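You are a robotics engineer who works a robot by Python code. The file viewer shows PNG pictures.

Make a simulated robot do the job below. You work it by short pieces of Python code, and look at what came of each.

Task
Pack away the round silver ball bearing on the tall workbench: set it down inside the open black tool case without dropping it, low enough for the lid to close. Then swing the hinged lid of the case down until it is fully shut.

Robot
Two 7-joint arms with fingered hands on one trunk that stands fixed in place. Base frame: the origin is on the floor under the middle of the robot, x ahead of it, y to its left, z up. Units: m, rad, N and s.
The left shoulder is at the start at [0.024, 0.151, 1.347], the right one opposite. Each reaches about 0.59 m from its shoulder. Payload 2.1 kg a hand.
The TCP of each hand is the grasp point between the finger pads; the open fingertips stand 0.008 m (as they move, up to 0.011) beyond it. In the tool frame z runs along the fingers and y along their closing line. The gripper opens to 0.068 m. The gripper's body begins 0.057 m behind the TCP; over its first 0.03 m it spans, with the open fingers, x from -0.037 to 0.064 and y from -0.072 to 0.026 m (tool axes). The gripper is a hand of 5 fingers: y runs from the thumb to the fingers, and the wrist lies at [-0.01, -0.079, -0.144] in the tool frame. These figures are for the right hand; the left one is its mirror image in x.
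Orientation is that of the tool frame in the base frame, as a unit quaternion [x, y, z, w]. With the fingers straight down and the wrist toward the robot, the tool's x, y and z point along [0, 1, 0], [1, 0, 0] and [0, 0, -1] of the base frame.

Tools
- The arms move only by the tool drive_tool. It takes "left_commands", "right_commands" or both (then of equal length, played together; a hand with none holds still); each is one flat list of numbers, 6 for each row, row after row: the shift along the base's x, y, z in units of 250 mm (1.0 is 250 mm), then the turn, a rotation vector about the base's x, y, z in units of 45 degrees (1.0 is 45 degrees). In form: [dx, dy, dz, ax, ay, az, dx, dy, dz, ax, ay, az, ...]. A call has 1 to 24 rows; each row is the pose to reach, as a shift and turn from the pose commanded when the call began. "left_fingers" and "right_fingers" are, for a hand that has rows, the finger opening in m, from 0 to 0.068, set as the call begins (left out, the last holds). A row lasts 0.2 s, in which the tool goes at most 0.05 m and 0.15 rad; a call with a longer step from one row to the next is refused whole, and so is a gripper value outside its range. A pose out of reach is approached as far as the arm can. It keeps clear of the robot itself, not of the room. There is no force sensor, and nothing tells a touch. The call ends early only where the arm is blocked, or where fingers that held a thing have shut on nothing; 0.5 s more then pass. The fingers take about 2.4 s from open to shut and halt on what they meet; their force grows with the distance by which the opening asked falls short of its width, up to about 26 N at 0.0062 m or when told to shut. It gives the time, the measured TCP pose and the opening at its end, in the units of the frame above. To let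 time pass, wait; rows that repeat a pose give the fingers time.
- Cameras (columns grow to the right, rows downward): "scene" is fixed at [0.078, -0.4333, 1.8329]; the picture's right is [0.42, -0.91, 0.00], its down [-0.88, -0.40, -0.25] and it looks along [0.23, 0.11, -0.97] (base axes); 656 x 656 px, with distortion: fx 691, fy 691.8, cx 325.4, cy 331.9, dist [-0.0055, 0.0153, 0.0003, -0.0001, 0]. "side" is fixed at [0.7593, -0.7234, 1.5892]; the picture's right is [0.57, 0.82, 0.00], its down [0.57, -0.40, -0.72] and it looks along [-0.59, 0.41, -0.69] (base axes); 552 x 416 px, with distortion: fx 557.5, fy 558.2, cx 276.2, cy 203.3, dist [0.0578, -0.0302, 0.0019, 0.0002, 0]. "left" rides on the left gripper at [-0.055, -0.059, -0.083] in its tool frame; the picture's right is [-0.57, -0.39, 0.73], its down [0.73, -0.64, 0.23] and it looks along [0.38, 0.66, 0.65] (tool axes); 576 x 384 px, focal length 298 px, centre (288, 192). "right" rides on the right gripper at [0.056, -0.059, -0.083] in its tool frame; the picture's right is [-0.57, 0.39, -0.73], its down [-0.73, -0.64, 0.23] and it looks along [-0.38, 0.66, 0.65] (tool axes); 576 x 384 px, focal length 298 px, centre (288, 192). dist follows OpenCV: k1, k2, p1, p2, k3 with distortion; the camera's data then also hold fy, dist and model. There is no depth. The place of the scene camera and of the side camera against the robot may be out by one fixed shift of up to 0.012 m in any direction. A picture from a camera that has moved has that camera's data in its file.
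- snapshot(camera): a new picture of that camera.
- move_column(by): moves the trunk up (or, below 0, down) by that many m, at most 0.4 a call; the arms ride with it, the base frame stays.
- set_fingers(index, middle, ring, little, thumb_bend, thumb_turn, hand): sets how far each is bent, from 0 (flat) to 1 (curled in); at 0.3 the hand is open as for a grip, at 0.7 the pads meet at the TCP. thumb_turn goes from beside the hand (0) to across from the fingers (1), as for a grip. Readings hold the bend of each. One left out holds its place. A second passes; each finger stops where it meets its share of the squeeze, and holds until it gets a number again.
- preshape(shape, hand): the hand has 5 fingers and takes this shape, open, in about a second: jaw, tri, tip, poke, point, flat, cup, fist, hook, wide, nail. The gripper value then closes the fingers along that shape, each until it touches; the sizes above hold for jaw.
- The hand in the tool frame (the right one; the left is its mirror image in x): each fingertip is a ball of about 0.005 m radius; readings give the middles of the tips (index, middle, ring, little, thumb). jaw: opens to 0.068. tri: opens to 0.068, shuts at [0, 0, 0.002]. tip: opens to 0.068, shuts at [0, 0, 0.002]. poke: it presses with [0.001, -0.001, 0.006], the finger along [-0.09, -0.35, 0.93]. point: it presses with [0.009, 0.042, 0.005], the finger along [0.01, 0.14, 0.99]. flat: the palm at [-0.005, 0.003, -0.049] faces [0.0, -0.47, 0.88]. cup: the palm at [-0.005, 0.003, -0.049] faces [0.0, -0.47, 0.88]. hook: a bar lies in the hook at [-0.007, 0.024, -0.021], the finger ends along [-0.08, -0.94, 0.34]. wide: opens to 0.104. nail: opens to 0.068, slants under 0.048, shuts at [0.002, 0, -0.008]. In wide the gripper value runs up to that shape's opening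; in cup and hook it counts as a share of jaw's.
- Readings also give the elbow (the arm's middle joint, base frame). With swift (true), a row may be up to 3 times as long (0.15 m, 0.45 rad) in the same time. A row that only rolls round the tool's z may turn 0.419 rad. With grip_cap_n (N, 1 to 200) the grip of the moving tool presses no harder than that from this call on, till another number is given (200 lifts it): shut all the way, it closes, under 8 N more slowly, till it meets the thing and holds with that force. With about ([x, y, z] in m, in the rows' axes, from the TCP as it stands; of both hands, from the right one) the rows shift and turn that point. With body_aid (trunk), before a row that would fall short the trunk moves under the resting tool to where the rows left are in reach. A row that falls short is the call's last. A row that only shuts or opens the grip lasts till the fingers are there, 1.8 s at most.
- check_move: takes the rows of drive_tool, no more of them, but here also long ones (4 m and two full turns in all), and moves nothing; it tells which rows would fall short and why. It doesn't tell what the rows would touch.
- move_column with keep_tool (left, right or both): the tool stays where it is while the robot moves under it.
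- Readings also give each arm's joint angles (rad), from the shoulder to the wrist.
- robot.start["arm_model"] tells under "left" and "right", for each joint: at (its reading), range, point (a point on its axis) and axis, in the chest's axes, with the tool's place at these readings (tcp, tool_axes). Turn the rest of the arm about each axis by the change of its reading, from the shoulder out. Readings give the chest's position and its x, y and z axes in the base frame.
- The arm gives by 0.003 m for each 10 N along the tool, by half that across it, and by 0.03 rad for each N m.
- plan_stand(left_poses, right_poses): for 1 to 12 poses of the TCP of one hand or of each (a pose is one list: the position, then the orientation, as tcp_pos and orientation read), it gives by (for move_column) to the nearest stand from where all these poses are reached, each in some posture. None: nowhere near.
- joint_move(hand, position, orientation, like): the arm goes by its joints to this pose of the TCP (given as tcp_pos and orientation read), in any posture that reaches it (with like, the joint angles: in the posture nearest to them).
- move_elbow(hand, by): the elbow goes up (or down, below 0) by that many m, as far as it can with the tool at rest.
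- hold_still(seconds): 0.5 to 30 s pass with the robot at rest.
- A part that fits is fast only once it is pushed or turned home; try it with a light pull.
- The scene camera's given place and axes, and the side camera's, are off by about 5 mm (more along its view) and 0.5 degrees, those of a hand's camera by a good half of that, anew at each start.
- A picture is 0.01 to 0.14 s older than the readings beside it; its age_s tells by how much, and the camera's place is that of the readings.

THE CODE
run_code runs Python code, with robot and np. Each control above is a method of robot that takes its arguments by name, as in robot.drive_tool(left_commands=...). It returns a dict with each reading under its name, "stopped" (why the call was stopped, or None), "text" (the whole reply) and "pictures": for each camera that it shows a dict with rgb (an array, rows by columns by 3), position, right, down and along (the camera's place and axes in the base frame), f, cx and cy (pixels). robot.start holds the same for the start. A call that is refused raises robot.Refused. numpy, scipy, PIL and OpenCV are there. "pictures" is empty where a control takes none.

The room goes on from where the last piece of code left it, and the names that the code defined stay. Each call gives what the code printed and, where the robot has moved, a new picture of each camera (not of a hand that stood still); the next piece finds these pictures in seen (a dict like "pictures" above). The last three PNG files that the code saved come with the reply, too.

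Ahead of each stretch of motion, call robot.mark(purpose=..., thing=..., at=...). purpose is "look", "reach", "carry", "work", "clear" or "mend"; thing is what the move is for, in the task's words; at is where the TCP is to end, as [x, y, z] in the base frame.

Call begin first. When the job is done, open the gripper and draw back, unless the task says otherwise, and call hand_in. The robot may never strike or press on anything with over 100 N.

Request:
begin()

```text
The code runs in /workdir/runs/start0.
t: 0.0
left_tcp_pos: [0.2975, -0.0423, 1.1767]
left_orientation: [0.706, 0.708, 0.0, -0.001]
left_opening: 0.0677
left_shape: jaw
left_bend: [0.3, 0.3, 0.3, 0.3, 0.3, 0.97]
left_fingertips: [[-0.0043, 0.0381, 0.0017], [0.0073, 0.0393, 0.0023], [0.018, 0.0392, 0.0001], [0.0283, 0.037, -0.0137], [-0.0004, -0.0379, 0.0006]]
left_joint angles: [1.059, 0.138, -1.222, 2.028, 0.463, -2.0, 1.396]
left_elbow: [0.2171, 0.1545, 1.2436]
right_tcp_pos: [0.2058, -0.2598, 1.1104]
right_orientation: [0.706, 0.708, -0.001, 0.0]
right_opening: 0.0675
right_shape: jaw
right_bend: [0.3, 0.3, 0.3, 0.3, 0.3, 0.97]
right_fingertips: [[0.0041, 0.0379, 0.0014], [-0.0073, 0.0389, 0.0027], [-0.0179, 0.0389, -0.0005], [-0.0281, 0.0365, -0.0122], [0.0005, -0.0393, 0.0014]]
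right_joint angles: [-0.829, 0.759, 0.607, 2.513, 0.74, -1.14, 0.349]
right_elbow: [-0.076, -0.3104, 1.2309]
trunk travel left (down, up): [-0.586, 0.318]
chest position: [0.0068, -0.0017, 1.3475]
chest axes: [[0.9998, 0.0, -0.0183], [0.0, 1.0, 0.0017], [0.0183, -0.0017, 0.9998]]
at 0 s; pictures: scene, right, left, side
```

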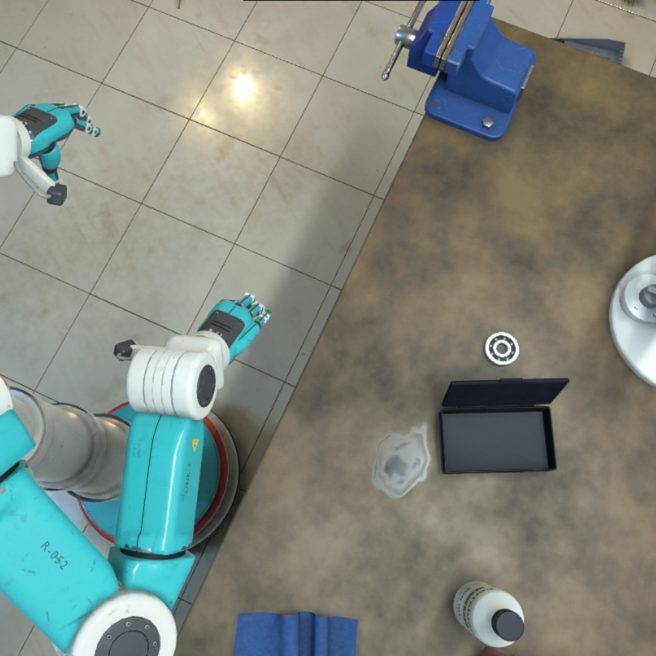

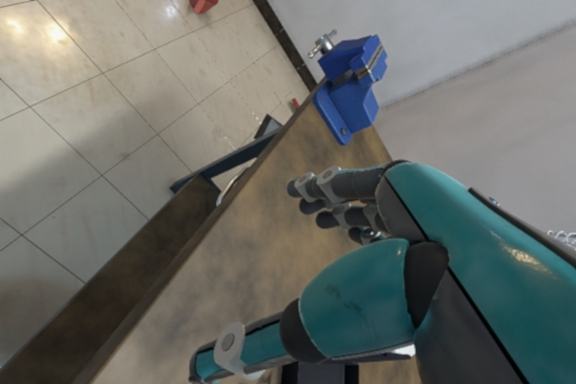

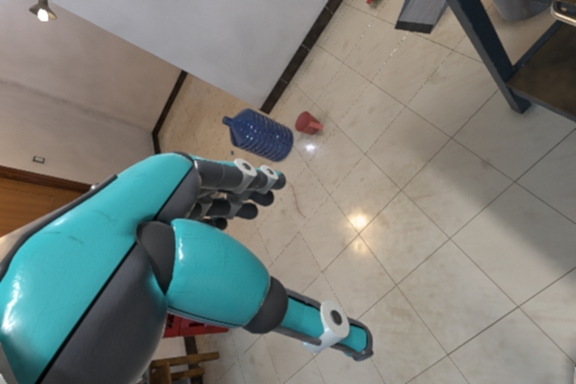

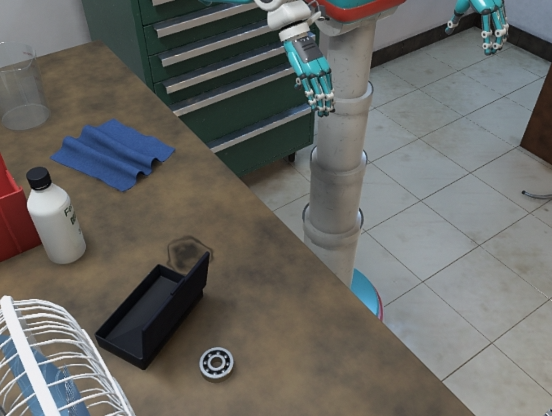

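```python
import numpy as np, cv2
from PIL import Image
print(robot.start.keys())
P=robot.start['pictures']
for k,v in P.items():
    print(k,{a:(b if a!='rgb' else b.shape) for a,b in v.items()})
print(robot.start['arm_model'])
def crop(p,box,s,name):
    im=Image.fromarray(p['rgb'].astype(np.uint8)).crop(box)
    im=im.resize((im.width*s,im.height*s),Image.BICUBIC); im.save(name)
crop(P['scene'],(420,310,590,490),6,'a.png')
crop(P['side'],(80,235,260,400),6,'b.png')
```

```text
dict_keys(['stopped', 'text', 't', 'left_tcp_pos', 'left_orientation', 'left_opening', 'left_shape', 'left_bend', 'left_fingertips', 'left_joint angles', 'left_elbow', 'right_tcp_pos', 'right_orientation', 'right_opening', 'right_shape', 'right_bend', 'right_fingertips', 'right_joint angles', 'right_elbow', 'trunk travel left (down, up)', 'chest position', 'chest axes', 'pictures', 'arm_model'])
scene {'position': array([ 0.078 , -0.4333,  1.8329]), 'right': array([ 0.4174, -0.9087,  0.    ]), 'down': array([-0.8787, -0.4036, -0.2548]), 'along': array([ 0.2315,  0.1063, -0.967 ]), 'f': 691.0, 'cx': 325.4, 'cy': 331.9, 'fy': 691.8, 'dist': array([-0.0055,  0.0153,  0.0003, -0.0001,  0.    ]), 'model': 'radial', 'age_s': 0.021, 'rgb': (656, 656, 3)}
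right {'position': array([ 0.1456, -0.204 ,  1.1939]), 'right': array([ 0.3893, -0.5645,  0.7278]), 'down': array([-0.6394, -0.7344, -0.2276]), 'along': array([ 0.6631, -0.3768, -0.6468]), 'f': 297.5, 'cx': 288.0, 'cy': 192.0, 'age_s': 0.021, 'rgb': (384, 576, 3)}
left {'position': array([ 0.2389, -0.0967,  1.2594]), 'right': array([-0.3874, -0.5657, -0.7279]), 'down': array([-0.6419,  0.7324, -0.2274]), 'along': array([ 0.6616,  0.3791, -0.6469]), 'f': 297.5, 'cx': 288.0, 'cy': 192.0, 'age_s': 0.028, 'rgb': (384, 576, 3)}
side {'position': array([ 0.7593, -0.7234,  1.5892]), 'right': array([0.5747, 0.8183, 0.    ]), 'down': array([ 0.5677, -0.3987, -0.7202]), 'along': array([-0.5894,  0.4139, -0.6937]), 'f': 557.5, 'cx': 276.2, 'cy': 203.3, 'fy': 558.2, 'dist': array([ 0.0578, -0.0302,  0.0019,  0.0002,  0.    ]), 'model': 'radial', 'age_s': 0.029, 'rgb': (416, 552, 3)}
{'left': {'at': [1.05959, 0.13806, -1.22103, 2.02877, 0.46304, -2.00015, 1.39557], 'range': [[-1.15192, 2.96706], [-0.40143, 2.56563], [-2.56563, 2.56563], [0.03491, 2.51327], [-2.86234, 2.86234], [-2.00713, 2.00713], [-3.00197, 3.00197]], 'point': [[0.0169, 0.094, 0.0], [0.0169, 0.1532, -0.0001], [0.0736, 0.1622, -0.0317], [0.2129, 0.1595, -0.0995], [0.2273, 0.0945, -0.0803], [0.2092, -0.0282, -0.0217], [0.2432, -0.0282, -0.065]], 'axis': [[0.0, -1.0, 0.0017], [0.4872, 0.0015, 0.8733], [-0.865, -0.1368, 0.4828], [-0.4165, -0.3409, -0.8428], [0.1315, 0.8947, -0.4269], [-0.7745, -0.1761, -0.6076], [-0.6173, 0.0008, 0.7867]], 'slides': [False, False, False, False, False, False, False], 'tcp': [0.2913, -0.0383, -0.164], 'tool_axes': [[-0.0009, 1.0, -0.0017], [0.9998, 0.001, 0.0196], [0.0196, -0.0017, -0.9998]]}, 'right': {'at': [-0.82955, 0.75922, 0.60703, 2.5124, 0.73985, -1.14022, 0.34959], 'range': [[-1.15192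, 2.96706], [-0.40143, 2.56563], [-2.56563, 2.56563], [0.03491, 2.51327], [-2.86234, 2.86234], [-2.00713, 2.00713], [-3.00197, 3.00197]], 'point': [[0.0169, -0.0893, 0.0004], [0.0169, -0.1485, 0.0005], [-0.0181, -0.1936, -0.0316], [-0.0783, -0.3095, -0.1151], [-0.009, -0.3081, -0.1166], [0.1183, -0.2651, -0.0896], [0.1523, -0.2653, -0.1329]], 'axis': [[0.0, -1.0, 0.0017], [-0.6769, 0.0013, 0.7361], [-0.534, -0.6892, -0.4898], [0.03, -0.5944, 0.8036], [0.929, 0.3133, 0.1971], [0.2709, -0.9383, 0.215], [0.617, -0.0022, -0.787]], 'slides': [False, False, False, False, False, False, False], 'tcp': [0.2003, -0.2557, -0.2319], 'tool_axes': [[-0.0014, 1.0, -0.0039], [0.9998, 0.0015, 0.0191], [0.0191, -0.0039, -0.9998]]}}
at 0 s; pictures: a.png, b.png
```

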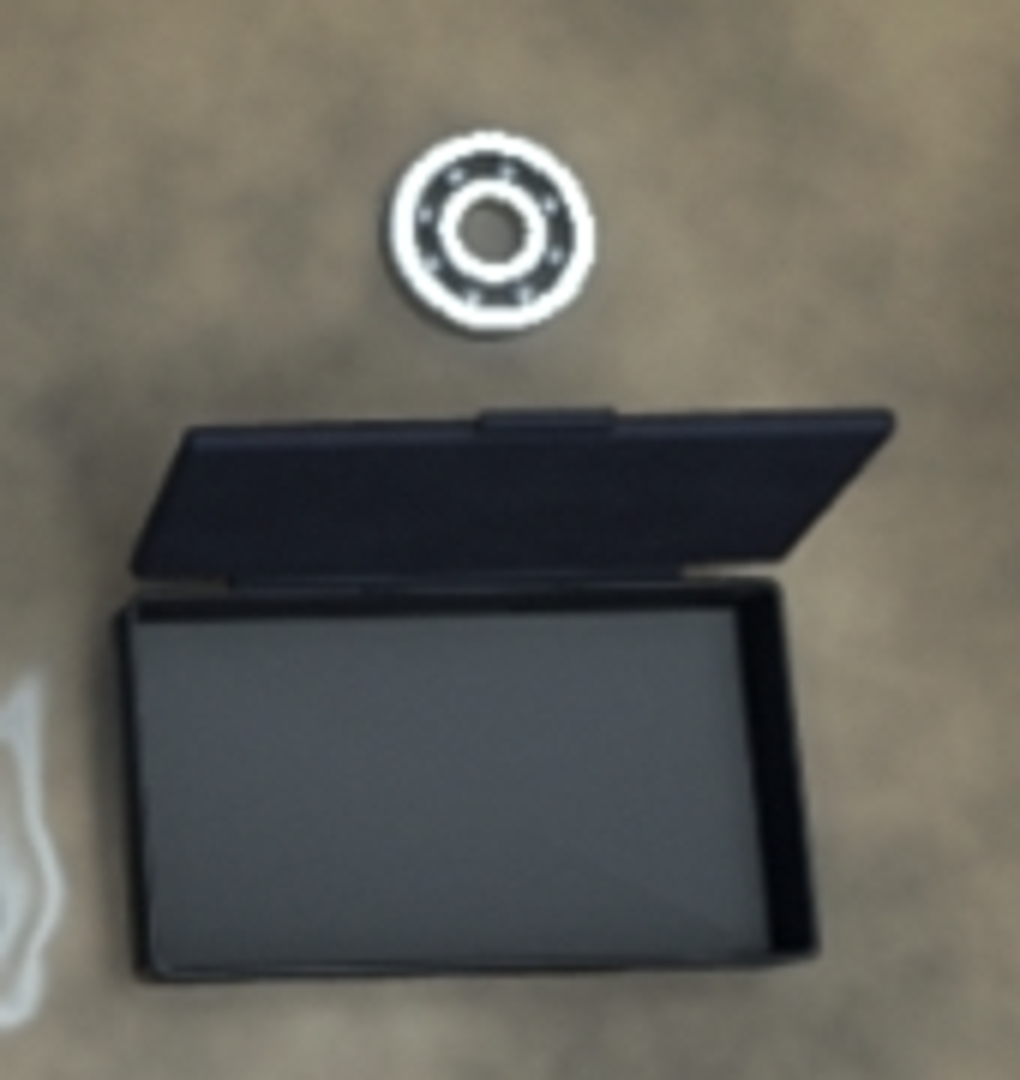

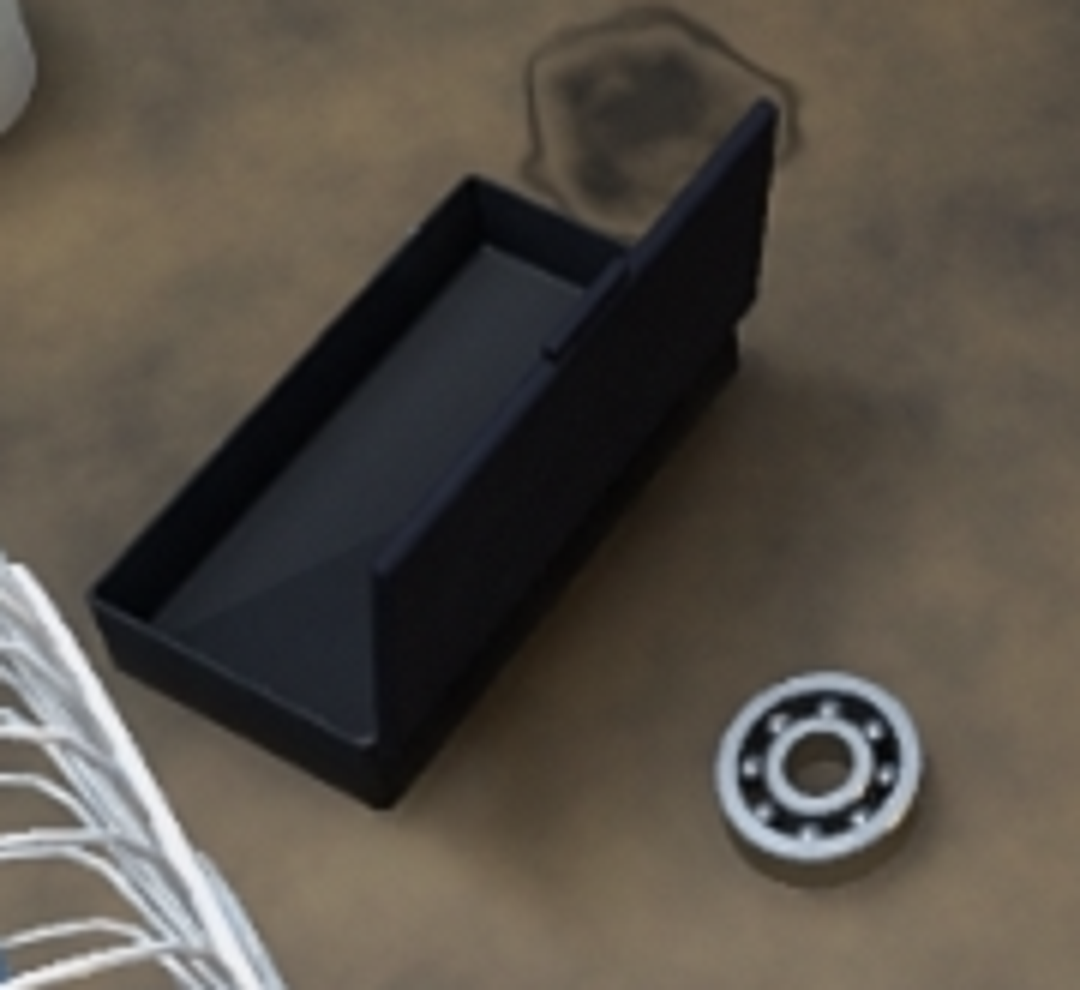

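```python
from scipy.spatial.transform import Rotation as R
def Kd(p):
    K=np.array([[p['f'],0,p['cx']],[0,p.get('fy',p['f']),p['cy']],[0,0,1.]])
    d=np.array(p.get('dist',np.zeros(5)),float)
    return K,d
def axes(p):
    return np.stack([p['right'],p['down'],p['along']],1)
def ray(p,uv):
    K,d=Kd(p)
    n=cv2.undistortPoints(np.array([[uv]],float),K,d)[0,0]
    v=axes(p)@np.array([n[0],n[1],1]); return np.array(p['position']),v/np.linalg.norm(v)
def proj(p,X):
    K,d=Kd(p); X=np.atleast_2d(X)
    c=(X-np.array(p['position']))@axes(p)
    return cv2.projectPoints(c.reshape(-1,1,3),np.zeros(3),np.zeros(3),K,d)[0].reshape(-1,2)
def tri(*rs):
    A=np.zeros((3,3));b=np.zeros(3)
    for o,v in rs:
        M=np.eye(3)-np.outer(v,v);A+=M;b+=M@o
    X=np.linalg.solve(A,b)
    return X,[np.linalg.norm(np.cross(X-o,v)) for o,v in rs]
def onz(p,uv,z):
    o,v=ray(p,uv); return o+v*(z-o[2])/v[2]
A=lambda x,y:(420+x/6-.5,310+y/6-.5)
B=lambda x,y:(80+x/6-.5,235+y/6-.5)
pts={'bearing':((493,231),(819,766)),
'lidtop_near':((190,432),(768,103)),
'lidtop_far':((890,414),(381,570)),
'rim_front_near':((155,972),(472,177)),
'rim_front_far':((815,950),(94,602)),
'rim_back_far':((778,585),(372,745)),
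'tab_near':((480,416),(622,262)),
'tab_far':((612,411),(548,350)),
}
T={}
for k,(a,b) in pts.items():
    X,e=tri(ray(P['scene'],A(*a)),ray(P['side'],B(*b)));T[k]=X;print(k,X.round(4),np.round(e,4))
s=robot.start
def tips(s,h):
    Rm=R.from_quat(s[h+'_orientation']).as_matrix()
    return np.array(s[h+'_tcp_pos'])+np.array(s[h+'_fingertips'])@Rm.T
def draw(p,box,sc,name,X=None,lines=None,gam=1):
    rgb=p['rgb'].astype(np.uint8)
    if gam!=1: rgb=(255*(rgb/255.)**gam).astype(np.uint8)
    im=Image.fromarray(rgb).crop(box)
    im=np.array(im.resize((im.width*sc,im.height*sc),Image.BICUBIC))
    f=lambda u:(int(round((u[0]-box[0]+.5)*sc)),int(round((u[1]-box[1]+.5)*sc)))
    if X is not None:
        for u in proj(p,X): cv2.circle(im,f(u),3,(255,0,0),-1)
    if lines is not None:
        for L in lines:
            U=proj(p,L)
            for i in range(len(U)-1): cv2.line(im,f(U[i]),f(U[i+1]),(0,255,0),1)
    Image.fromarray(im).save(name)
draw(P['scene'],(190,270,290,370),9,'a.png',tips(s,'right'))
draw(P['side'],(270,30,370,130),9,'b.png',tips(s,'right'))
draw(P['side'],(430,0,530,80),9,'c.png',tips(s,'left'))
```

```text
bearing [ 0.3826 -0.5612  0.9013] [0.0015 0.0015]
lidtop_near [ 0.2844 -0.5072  1.0018] [0.0004 0.0004]
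lidtop_far [ 0.3477 -0.6349  1.0015] [0.0011 0.0011]
rim_front_near [ 0.1925 -0.5518  0.9161] [0.0013 0.0013]
rim_front_far [ 0.2568 -0.68    0.9159] [0.0018 0.0018]
rim_back_far [ 0.3286 -0.6445  0.9172] [0.0025 0.0025]
tab_near [ 0.3106 -0.5586  1.0076] [0.0006 0.0006]
tab_far [ 0.3226 -0.5827  1.0076] [0.0004 0.0004]
at 0 s; pictures: a.png, b.png, c.png
```

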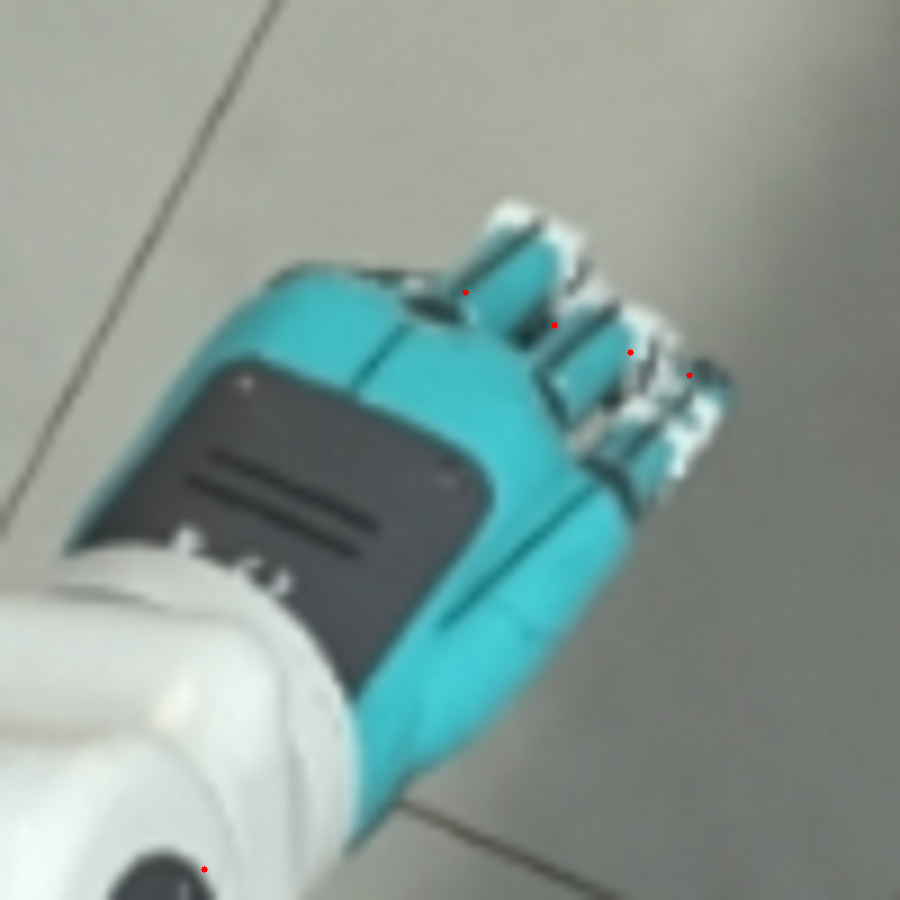

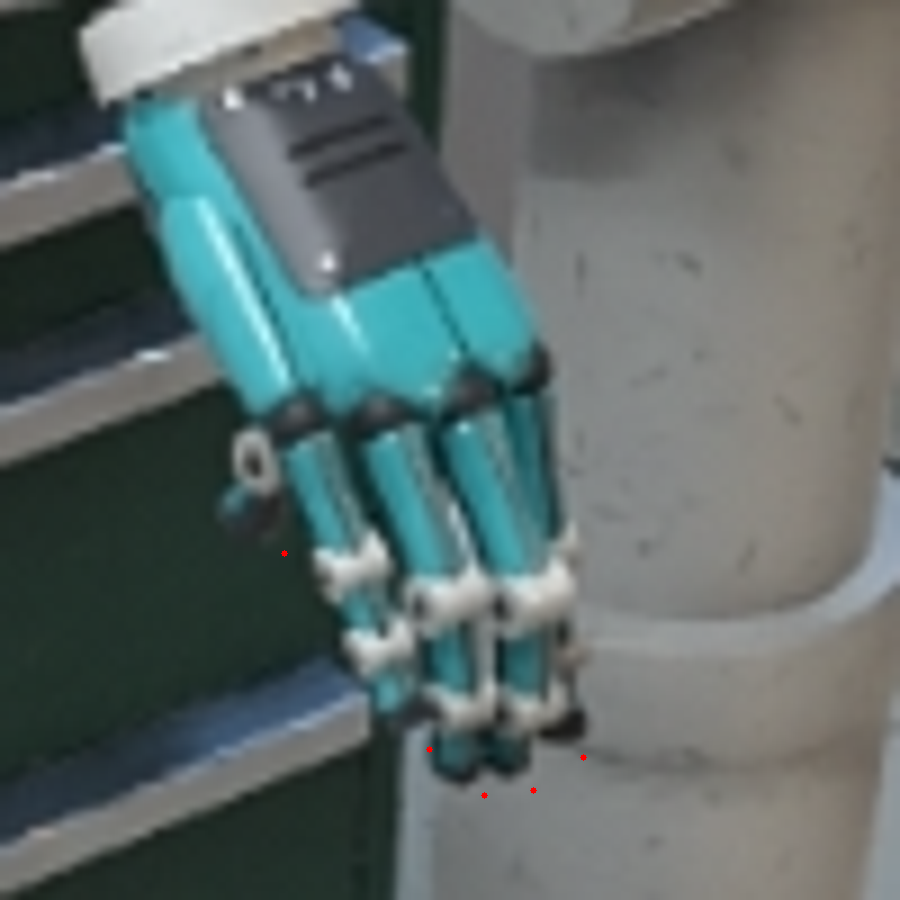

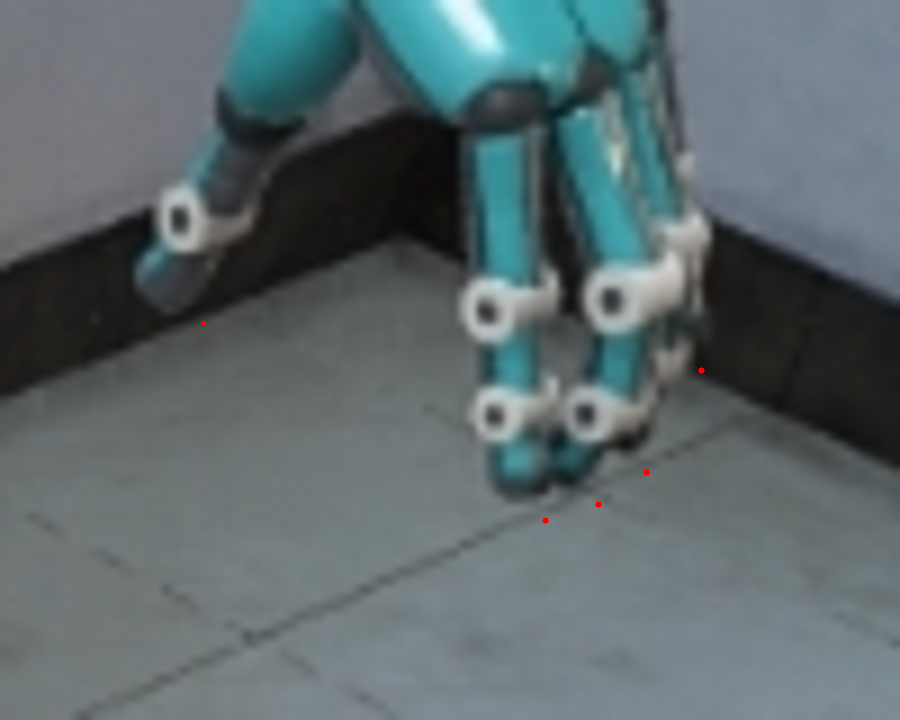

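```python
R0=R.from_matrix(np.array([[0,1,0],[1,0,0],[0,0,-1.]]).T)
def ori(yaw,pitch=0,roll=0):
    # pitch>0: fingers point away (toward tool +y); roll>0: fingers point toward tool +x
    return R.from_euler('z',yaw,degrees=True)*R0*R.from_euler('x',-pitch,degrees=True)*R.from_euler('y',roll,degrees=True)
print(ori(0,20).as_matrix().round(2), ori(0,0,20).as_matrix().round(2))
b=np.array([0.3826,-0.5612,0.897])
r=robot.plan_stand(right_poses=[list(b)+list(ori(-55).as_quat())]);print(r)
for yaw in (-63,-50):
  for pit in (0,10,20,25,30,40):
    r=robot.plan_stand(right_poses=[list(b)+list(ori(yaw,pit).as_quat())]);print(yaw,pit,r['text'])
```

```text
[[ 0.    0.94  0.34]
 [ 1.    0.    0.  ]
 [ 0.    0.34 -0.94]] [[ 0.    1.    0.  ]
 [ 0.94  0.    0.34]
 [ 0.34  0.   -0.94]]
{'stopped': None, 'text': 'by: None', 'by': None, 'pictures': {}}
-63 0 by: None
-63 10 by: None
-63 20 by: None
-63 25 by: -0.4
-63 30 by: -0.4
-63 40 by: -0.4
-50 0 by: None
-50 10 by: None
-50 20 by: None
-50 25 by: -0.4
-50 30 by: -0.4
-50 40 by: -0.4
at 0 s; pictures: scene, side
```

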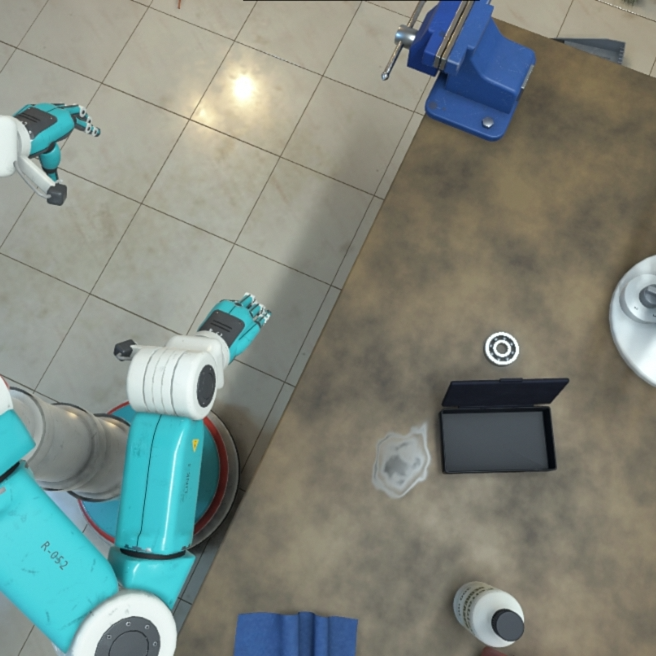

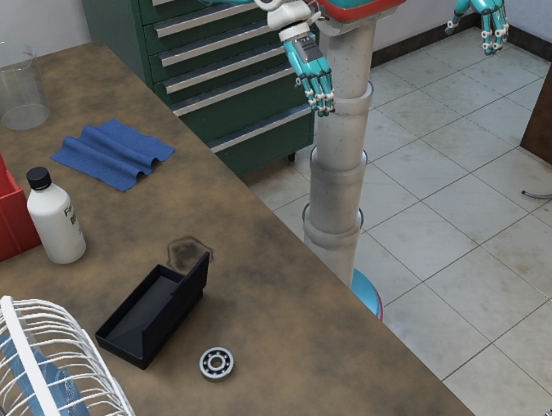

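```python
for uv in [(424,112),(341,292),(240,508),(178,656),(500,22),(655,72)]: print(uv,onz(P['scene'],uv,0.887).round(3))
print('bottle top',tri(ray(P['scene'],(508,626)),ray(P['side'],(38,173))))
print('bottle base',onz(P['side'],(66,247),0.887))
print('fan base edge',onz(P['scene'],(610,318),0.895),onz(P['scene'],(650,383),0.895))
print('vise',onz(P['scene'],(497,139),0.89),onz(P['scene'],(426,110),0.89))
def ok(p,Rm):
    return robot.plan_stand(right_poses=[list(map(float,p))+list(map(float,Rm.as_quat()))])['by']
import time
t0=time.time()
for z in (0.8,0.85,0.897,0.92,0.95,1.0,1.05):
    out=[]
    for pit in (16,18,20,21,22,23,24,26):
        out.append(ok([0.3826,-0.5612,z],ori(-52,pit)))
    print(z,out,time.time()-t0)
```

```text
(424, 112) [ 0.687 -0.321  0.887]
(341, 292) [ 0.368 -0.325  0.887]
(240, 508) [ 0.038 -0.327  0.887]
(178, 656) [-0.156 -0.337  0.887]
(500, 22) [ 0.889 -0.37   0.887]
(655, 72) [ 0.904 -0.624  0.887]
bottle top (array([ 0.05556191, -0.6523499 ,  1.05637714]), [np.float64(0.0015644540325233385), np.float64(0.001564454032523069)])
bottle base [ 0.046777   -0.65133244  0.887     ]
fan base edge [ 0.48873716 -0.68688477  0.895     ] [ 0.42317272 -0.76686368  0.895     ]
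vise [ 0.68890872 -0.44055918  0.89      ] [ 0.68981995 -0.32309119  0.89      ]
0.8 [None, -0.5, -0.5, -0.5, -0.5, -0.5, -0.5, -0.5] 2.161118268966675
0.85 [None, None, -0.4, -0.4, -0.4, -0.4, -0.4, -0.4] 3.44144344329834
0.897 [None, None, None, -0.4, -0.4, -0.4, -0.4, -0.4] 5.589824438095093
0.92 [None, None, None, None, None, -0.4, -0.3, -0.3] 6.7929487228393555
0.95 [None, None, None, None, None, -0.3, -0.3, -0.3] 8.467626094818115
1.0 [None, None, None, None, None, None, None, -0.3] 9.581444025039673
1.05 [None, None, None, None, None, None, None, None] 10.95666766166687
at 0 s; pictures: scene, side
```

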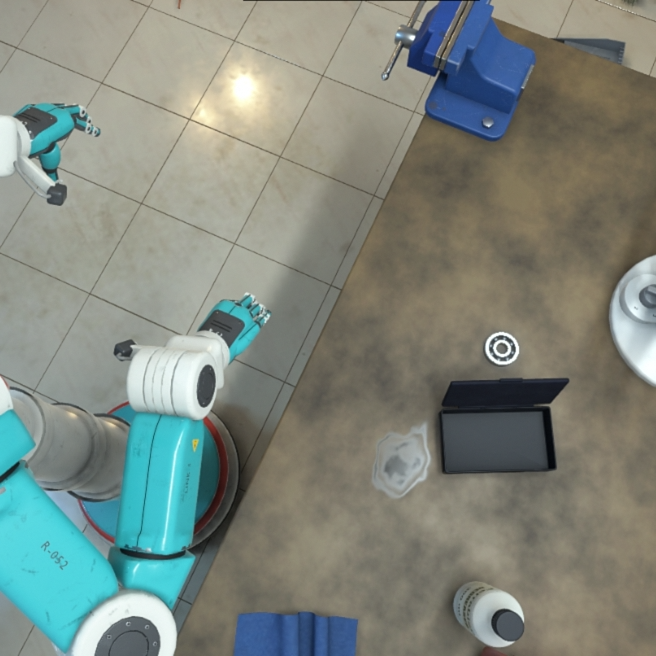

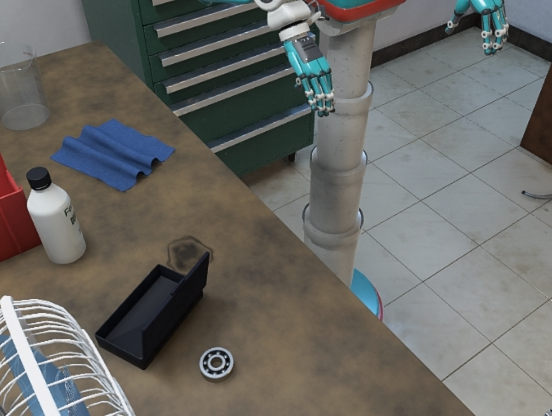

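```python
from scipy.optimize import least_squares, minimize
AM=robot.start['arm_model']['right']
q0=np.array(AM['at']);PT=np.array(AM['point']);AX=np.array(AM['axis']);AX/=np.linalg.norm(AX,axis=1)[:,None]
RG=np.array(AM['range'])
def fk(q,cp,ca):
    Rm=np.array(ca).T.copy();t=np.array(cp,float).copy();pts=[];axs=[]
    for i in range(7):
        pts.append(t+Rm@PT[i]);axs.append(Rm@AX[i])
        Ri=R.from_rotvec(AX[i]*(q[i]-q0[i])).as_matrix()
        t=t+Rm@(PT[i]-Ri@PT[i]);Rm=Rm@Ri
    return t+Rm@np.array(AM['tcp']),Rm@np.array(AM['tool_axes']).T,np.array(pts),np.array(axs)
s=robot.start
p,Rm,pts_,axs=fk(q0,s['chest position'],s['chest axes']);print(p,Rm.round(3),pts_.round(4))
print('wrist in tool',Rm.T@(pts_[5]-p), Rm.T@axs[6])
for e in (0.035,0.1,0.2,0.3,0.4,0.5,0.6,0.8):
    q=q0.copy();q[3]=e;_,_,pp,_=fk(q,s['chest position'],s['chest axes']);print(e,np.linalg.norm(pp[5]-pp[1]))
W=np.array([-0.01,-0.079,-0.144])
sh=pts_[1]
def row(p0,R0_,p,Rr): return list((np.array(p)-p0)/0.25)+list((Rr*R0_.inv()).as_rotvec()/(np.pi/4))
p0=np.array(s['right_tcp_pos']);Rs=R.from_quat(s['right_orientation'])
d=np.array([np.cos(np.radians(-50)),np.sin(np.radians(-50)),0])
for L in (0.39,0.40,0.405,0.41,0.415,0.42,0.425):
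    Rr=ori(-50,10);pp=sh+d*L-Rr.apply(W)
    r=robot.check_move(right_commands=[float(x) for x in row(p0,Rs,pp,Rr)])
    print(L,pp.round(3),r['text'],'| plan',ok(pp,Rr))
```

```text
[ 0.20281617 -0.25700577  1.1115462 ] [[-0.001  1.     0.001]
 [ 1.     0.001 -0.002]
 [-0.002  0.001 -1.   ]] [[ 0.0237 -0.091   1.3474]
 [ 0.0237 -0.1502  1.3474]
 [-0.0119 -0.1952  1.3159]
 [-0.0736 -0.311   1.2333]
 [-0.0043 -0.3096  1.2306]
 [ 0.1234 -0.2666  1.2553]
 [ 0.1566 -0.2668  1.2114]]
wrist in tool [-0.00983767 -0.07927431 -0.14379214] [-1.35679620e-05  6.01783527e-01  7.98561171e-01]
0.035 0.4207976480613105
0.1 0.4219844372681597
0.2 0.42294109652176176
0.3 0.4228422902140311
0.4 0.42168825685872546
0.5 0.41948188490867216
0.6 0.4162287061336198
0.8 0.40661718841862005
0.39 [ 0.348 -0.521  1.219] every row is in reach
right fingertips at the last pose, as now bent (base frame): [[0.374, -0.546, 1.224], [0.366, -0.554, 1.224], [0.357, -0.561, 1.226], [0.347, -0.564, 1.238], [0.322, -0.491, 1.212]] | plan 0.0
0.4 [ 0.355 -0.529  1.219] every row is in reach
right fingertips at the last pose, as now bent (base frame): [[0.38, -0.554, 1.224], [0.372, -0.562, 1.224], [0.364, -0.569, 1.226], [0.353, -0.572, 1.238], [0.328, -0.498, 1.212]] | plan 0.0
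0.405 [ 0.358 -0.533  1.219] every row is in reach
right fingertips at the last pose, as now bent (base frame): [[0.383, -0.558, 1.224], [0.376, -0.566, 1.224], [0.367, -0.572, 1.226], [0.357, -0.576, 1.238], [0.331, -0.502, 1.212]] | plan None
0.41 [ 0.361 -0.537  1.219] every row is in reach
right fingertips at the last pose, as now bent (base frame): [[0.386, -0.562, 1.224], [0.379, -0.57, 1.224], [0.37, -0.576, 1.226], [0.36, -0.58, 1.238], [0.335, -0.506, 1.212]] | plan None
0.415 [ 0.364 -0.54   1.219] every row is in reach
right fingertips at the last pose, as now bent (base frame): [[0.39, -0.565, 1.224], [0.382, -0.573, 1.224], [0.373, -0.58, 1.226], [0.363, -0.583, 1.238], [0.338, -0.51, 1.212]] | plan None
0.42 [ 0.367 -0.544  1.219] every row is in reach
right fingertips at the last pose, as now bent (base frame): [[0.393, -0.569, 1.224], [0.385, -0.577, 1.224], [0.376, -0.584, 1.226], [0.366, -0.587, 1.238], [0.341, -0.514, 1.212]] | plan None
0.425 [ 0.371 -0.548  1.219] every row is in reach
right fingertips at the last pose, as now bent (base frame): [[0.396, -0.573, 1.224], [0.388, -0.581, 1.224], [0.38, -0.588, 1.226], [0.369, -0.591, 1.238], [0.344, -0.517, 1.212]] | plan None
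at 0 s; pictures: scene, side
```

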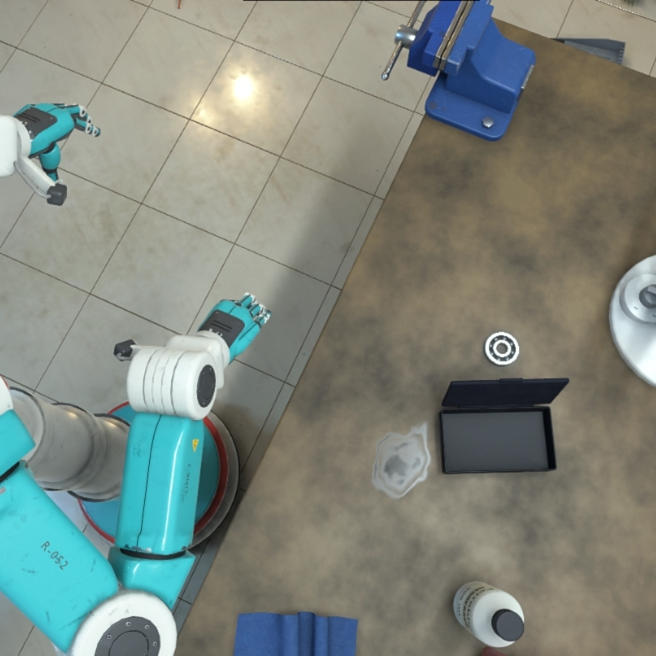

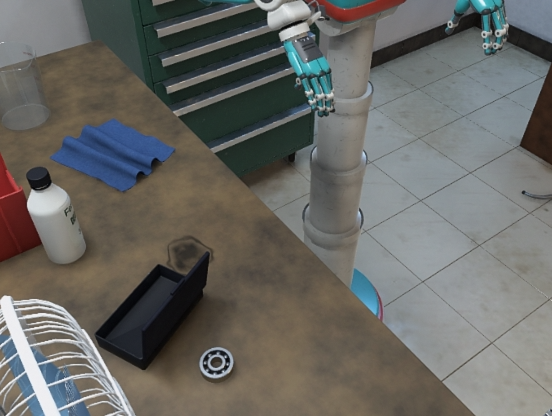

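```python
for L in (0.427,0.43,0.435,0.44,0.45,0.47):
    Rr=ori(-50,10);pp=sh+d*L-Rr.apply(W)
    r=robot.check_move(right_commands=[float(x) for x in row(p0,Rs,pp,Rr)])
    print(L,pp.round(3),r['text'][:300])
def lim(dz,yaw):
    d=np.array([np.cos(np.radians(yaw)),np.sin(np.radians(yaw)),0]);lo,hi=0.37,0.47;by=None
    for _ in range(7):
        L=(lo+hi)/2;Rr=ori(yaw,10);pp=sh+d*L-Rr.apply(W)+[0,0,dz]
        o=ok(pp,Rr)
        if o is None: hi=L
        else: lo=L;by=o
    return round(lo,4),by
for dz in (0,-0.2,-0.3,-0.4):
    print(dz,[lim(dz,y) for y in (0,-50,-85)])
for pit in (0,6,10,14):
    r=robot.check_move(right_commands=[float(x) for x in row(p0,Rs,b,ori(-55,pit))]);print(pit,r['text'])
```

```text
0.427 [ 0.372 -0.55   1.219] every row is in reach
right fingertips at the last pose, as now bent (base frame): [[0.397, -0.575, 1.224], [0.39, -0.583, 1.224], [0.381, -0.589, 1.226], [0.371, -0.593, 1.238], [0.346, -0.519, 1.212]]
0.43 [ 0.374 -0.552  1.219] right hand would fall short: row 1 (row 1: joint 1 at its end (1 is at the shoulder); short by 0.01 m and 0.017 rad; no clear posture reaches the last pose from here; it does with the tool turned by [-0.401, -0.332, 0.0] rad about the base axes; with body_aid the robot looks for a place from which t
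0.435 [ 0.377 -0.556  1.219] right hand would fall short: row 1 (row 1: joint 1 at its end (1 is at the shoulder); short by 0.019 m and 0.052 rad; no clear posture reaches the last pose from here; it does with the tool turned by [-0.401, -0.332, 0.0] rad about the base axes; with body_aid the robot looks for a place from which 
0.44 [ 0.38  -0.56   1.219] right hand would fall short: row 1 (row 1: joint 1 at its end (1 is at the shoulder); short by 0.023 m and 0.052 rad; no clear posture reaches the last pose from here; it does with the tool turned by [-0.401, -0.332, 0.0] rad about the base axes; with body_aid the robot looks for a place from which 
0.45 [ 0.387 -0.567  1.219] right hand would fall short: row 1 (row 1: joint 1 at its end (1 is at the shoulder); short by 0.035 m and 0.087 rad; no clear posture reaches the last pose from here; with body_aid the robot looks for a place from which the rows are in reach)
right fingertips at the last pose, as now bent (base fra
0.47 [ 0.4   -0.583  1.219] right hand would fall short: row 1 (row 1: joint 1 at its end (1 is at the shoulder); short by 0.058 m and 0.122 rad; no clear posture reaches the last pose from here; with body_aid the robot looks for a place from which the rows are in reach)
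right fingertips at the last pose, as now bent (base fra
0 [(0.4012, 0.0), (0.402, 0.0), (0.402, 0.0)]
-0.2 [(0.413, -0.2), (0.4098, -0.2), (0.4028, -0.2)]
-0.3 [(0.4239, -0.3), (0.4161, -0.3), (0.4036, -0.3)]
-0.4 [(0.4411, -0.5), (0.4247, -0.4), (0.4036, -0.4)]
0 right hand would fall short: row 1 (row 1: the arm is stretched; short by 0.137 m and 0.314 rad; no clear posture reaches the last pose from here; with body_aid the robot looks for a place from which the rows are in reach)
right fingertips at the last pose, as now bent (base frame): [[0.406, -0.589, 0.895], [0.397, -0.596, 0.894], [0.388, -0.602, 0.897], [0.379, -0.606, 0.909], [0.358, -0.528, 0.896]]
6 right hand would fall short: row 1 (row 1: the arm is stretched; short by 0.132 m and 0.314 rad; no clear posture reaches the last pose from here; with body_aid the robot looks for a place from which the rows are in reach)
right fingertips at the last pose, as now bent (base frame): [[0.406, -0.589, 0.899], [0.397, -0.596, 0.898], [0.388, -0.602, 0.901], [0.378, -0.605, 0.913], [0.359, -0.528, 0.892]]
10 right hand would fall short: row 1 (row 1: the arm is stretched; short by 0.129 m and 0.297 rad; the last pose is in reach with the trunk moved by -0.35 m; with body_aid the robot looks for a place from which the rows are in reach)
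right fingertips at the last pose, as now bent (base frame): [[0.406, -0.588, 0.902], [0.397, -0.596, 0.901], [0.388, -0.602, 0.904], [0.377, -0.604, 0.916], [0.359, -0.528, 0.89]]
14 right hand would fall short: row 1 (row 1: the arm is stretched; short by 0.126 m and 0.314 rad; the last pose is in reach with the trunk moved by -0.3 m; with body_aid the robot looks for a place from which the rows are in reach)
right fingertips at the last pose, as now bent (base frame): [[0.405, -0.588, 0.905], [0.397, -0.595, 0.904], [0.388, -0.601, 0.907], [0.377, -0.603, 0.918], [0.359, -0.529, 0.887]]
at 0 s; pictures: scene, side
```

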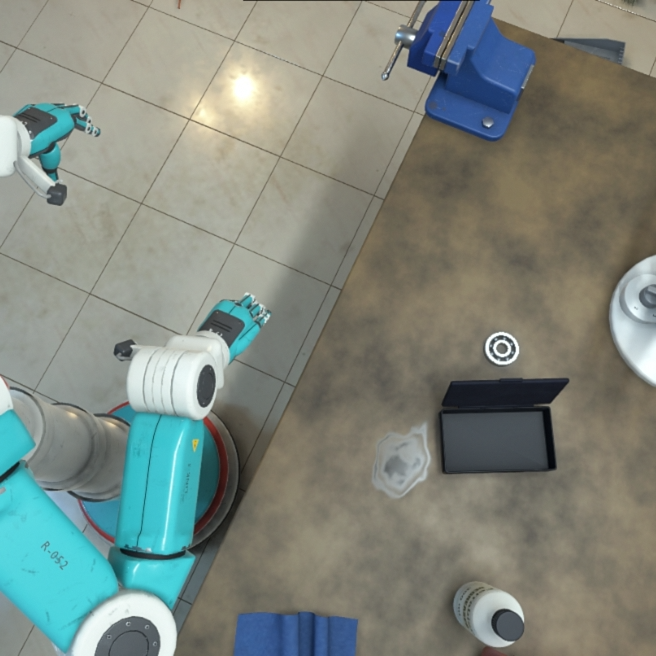

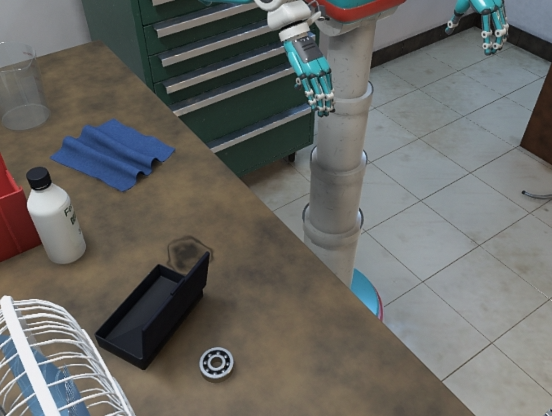

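```python
def avg(cam,n=6):
    ps=[robot.snapshot(camera=cam)['pictures'][cam] for _ in range(n)]
    p=dict(ps[0]);p['rgb']=np.mean([q['rgb'].astype(float) for q in ps],0);return p
S0={c:avg(c) for c in ('scene','side')}
def circ(c,r,z=None,n=60):
    a=np.linspace(0,2*np.pi,n);return np.stack([c[0]+r*np.cos(a),c[1]+r*np.sin(a),np.full(n,c[2] if z is None else z)],1)
cs=onz(S0['side'],B(819,766),0.9013)
draw(S0['side'],(192,340,242,390),18,'a.png',gam=0.7)
draw(S0['side'],(192,340,242,390),18,'b.png',lines=[circ(cs,0.0232),circ(cs,0.0232,cs[2]-0.013)],gam=0.7)
wr=p0+Rs.apply(W)
draw(S0['scene'],(90,280,290,440),5,'c.png',X=[wr,p0+Rs.apply([0.056,-0.059,-0.083])],lines=[np.array([wr-axs[5]*0.035,wr+axs[5]*0.035])])
Rg=ori(-95,8,23);print(Rg.apply(W))
pA=np.array([0.345,-0.475,1.09]);off=np.array([-0.028,0,0.34])
rows=row(p0,Rs,pA,Rg)+row(p0,Rs,pA+off,Rg)+row(p0,Rs,np.array([0.378,-0.55,0.95])+off,Rg)+row(p0,Rs,np.array([0.389,-0.561,0.897])+off,Rg)
print(robot.check_move(right_commands=[float(x) for x in rows])['text'])
print(np.linalg.norm(np.array([0.389,-0.561,0.897])+off+Rg.apply(W)-sh))
```

```text
[-0.05684247  0.10147545  0.11639874]
every row is in reach
right fingertips at the last pose, as now bent (base frame): [[0.36, -0.598, 1.242], [0.35, -0.598, 1.237], [0.339, -0.598, 1.236], [0.326, -0.593, 1.243], [0.363, -0.521, 1.231]]
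0.4175761889779838
at 0 s; pictures: scene, side, a.png, b.png, c.png
```

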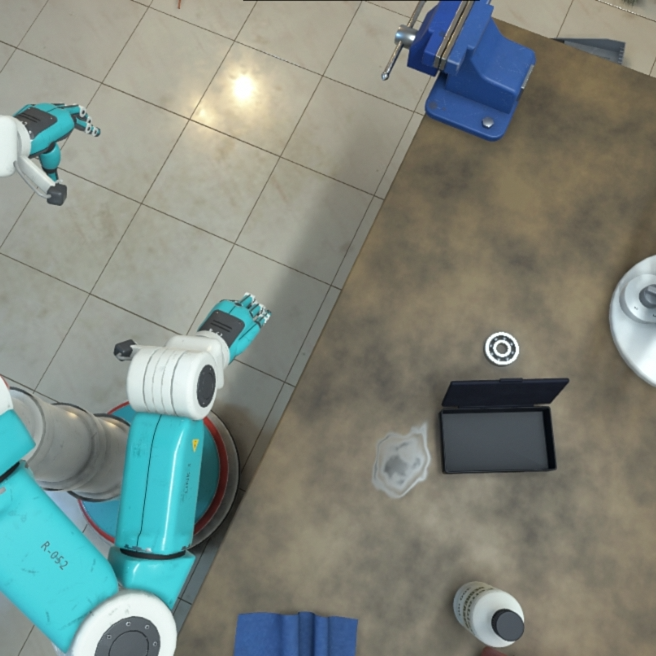

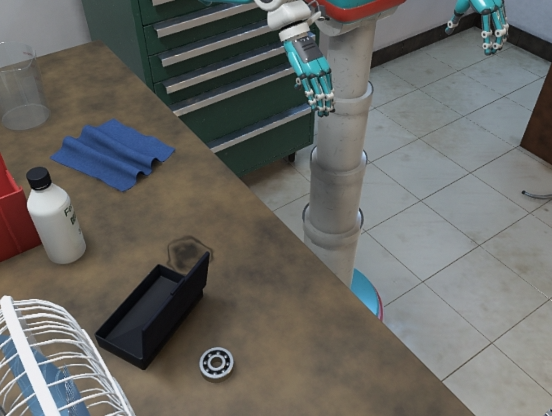

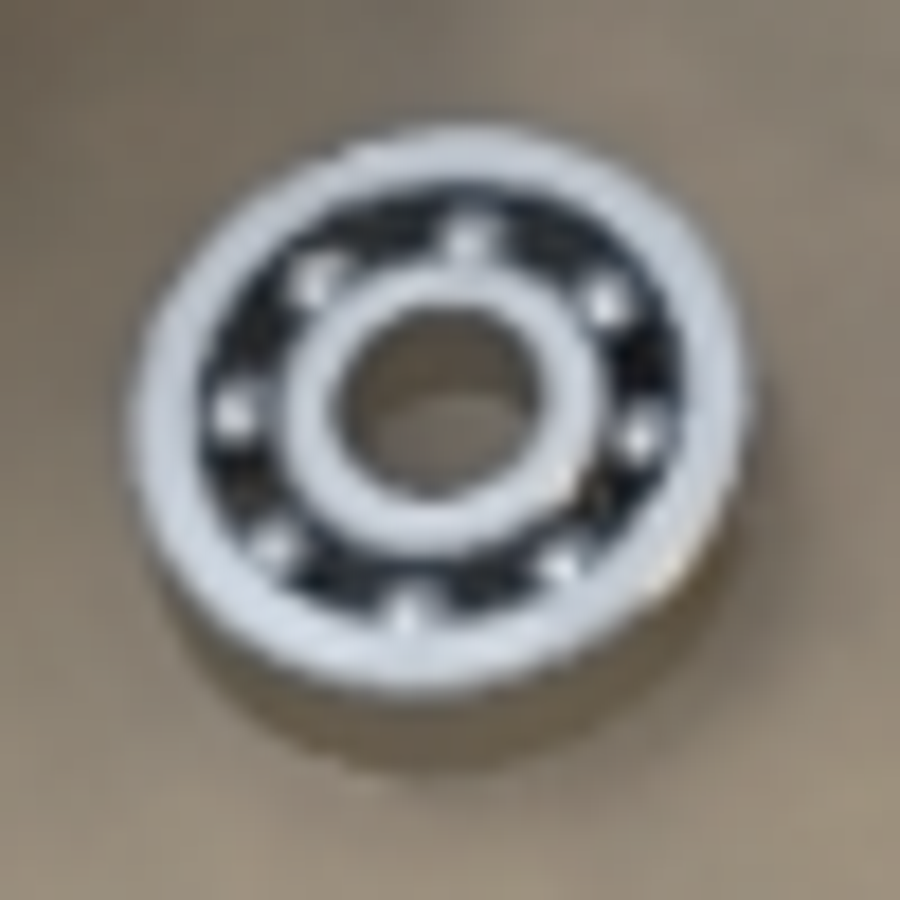

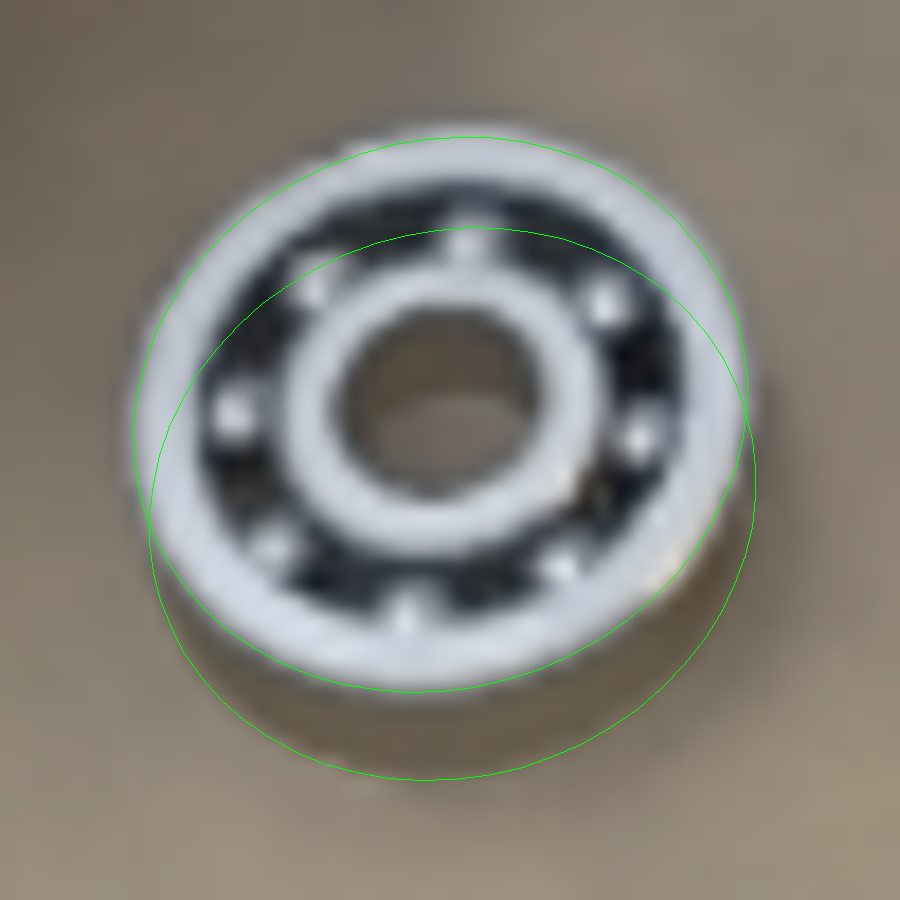

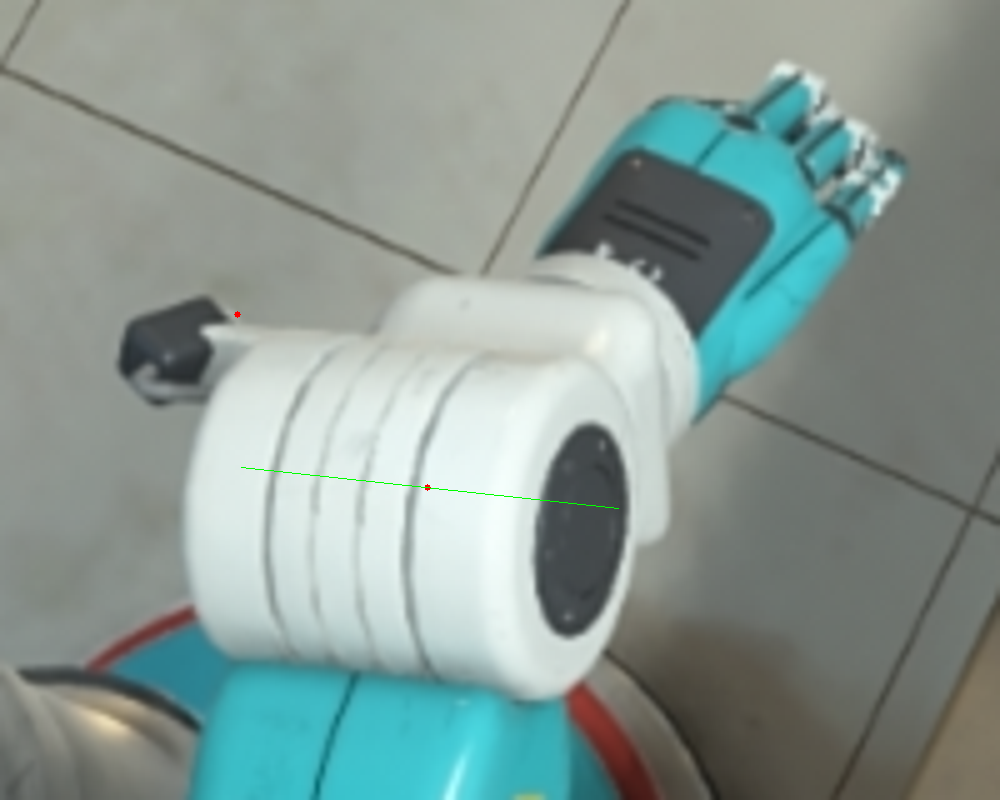

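```python
from scipy.spatial.transform import Slerp
from scipy.interpolate import PchipInterpolator
st=robot.start
def cur(): return np.array(st['right_tcp_pos']),R.from_quat(st['right_orientation'])
def show(r):
    for k in ('stopped','t','right_tcp_pos','right_orientation','right_opening','right_bend','right_fingertips','right_joint angles','right_elbow','chest position'):
        print(k,r.get(k))
    print('tips',tips(r,'right').round(4).tolist())
def path(wps,step=0.035,astep=0.13,base=None,n=None):
    p,Rr=base or cur()
    Ps=np.array([p]+[w[0] for w in wps]);Vs=np.array([np.zeros(3)]+[(w[1]*Rr.inv()).as_rotvec() for w in wps])
    Rl=[Rr]+[w[1] for w in wps]
    c=np.cumsum([0]+[max(np.linalg.norm(Ps[i+1]-Ps[i])/step,(Rl[i+1]*Rl[i].inv()).magnitude()/astep,1e-3) for i in range(len(wps))])
    n=n or int(np.ceil(c[-1]))
    ts=np.linspace(0,c[-1],n+1)[1:]
    PP=PchipInterpolator(c,Ps)(ts);VV=PchipInterpolator(c,Vs)(ts)
    return [float(x) for a,v in zip(PP,VV) for x in list((a-p)/0.25)+list(v/(np.pi/4))]
def go(rows,**kw):
    global st
    r=robot.drive_tool(right_commands=rows,**kw);st=r;show(r);return r
Rg=ori(-94,9,26);print(Rg.apply(W),np.linalg.norm(np.array([0.396,-0.561,0.896])+off+Rg.apply(W)-sh))
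pA=np.array([0.355,-0.49,1.075])
rows=path([(pA,Rg)])
c=robot.check_move(right_commands=rows);print(len(rows)//6,c['text'])
if c['text'].startswith('every'):
    robot.mark(purpose='reach',thing='ball bearing',at=[0.395,-0.561,0.896])
    r=go(rows)
```

```text
[-0.0651303   0.10238101  0.11114483] 0.415997996900746
13 every row is in reach
right fingertips at the last pose, as now bent (base frame): [[0.355, -0.526, 1.081], [0.345, -0.528, 1.076], [0.334, -0.527, 1.074], [0.32, -0.523, 1.08], [0.356, -0.45, 1.068]]
stopped None
t 3.4
right_tcp_pos [0.3548, -0.4939, 1.0741]
right_orientation [0.971, -0.019, 0.221, 0.085]
right_opening 0.0675
right_bend [0.3, 0.3, 0.3, 0.3, 0.3, 0.97]
right_fingertips [[0.0041, 0.0379, 0.0014], [-0.0073, 0.0389, 0.0027], [-0.0179, 0.0389, -0.0005], [-0.0277, 0.037, -0.0126], [0.0005, -0.0393, 0.0014]]
right_joint angles [0.45, 0.513, 0.442, 1.065, -0.34, -0.944, 1.323]
right_elbow [0.1211, -0.2666, 1.1917]
chest position [0.0075, -0.0022, 1.348]
tips [[0.3563, -0.5315, 1.0806], [0.3465, -0.5327, 1.0746], [0.3356, -0.5321, 1.0729], [0.3217, -0.5282, 1.0791], [0.3588, -0.4554, 1.0669]]
at 3 s; pictures: scene, right, side
```

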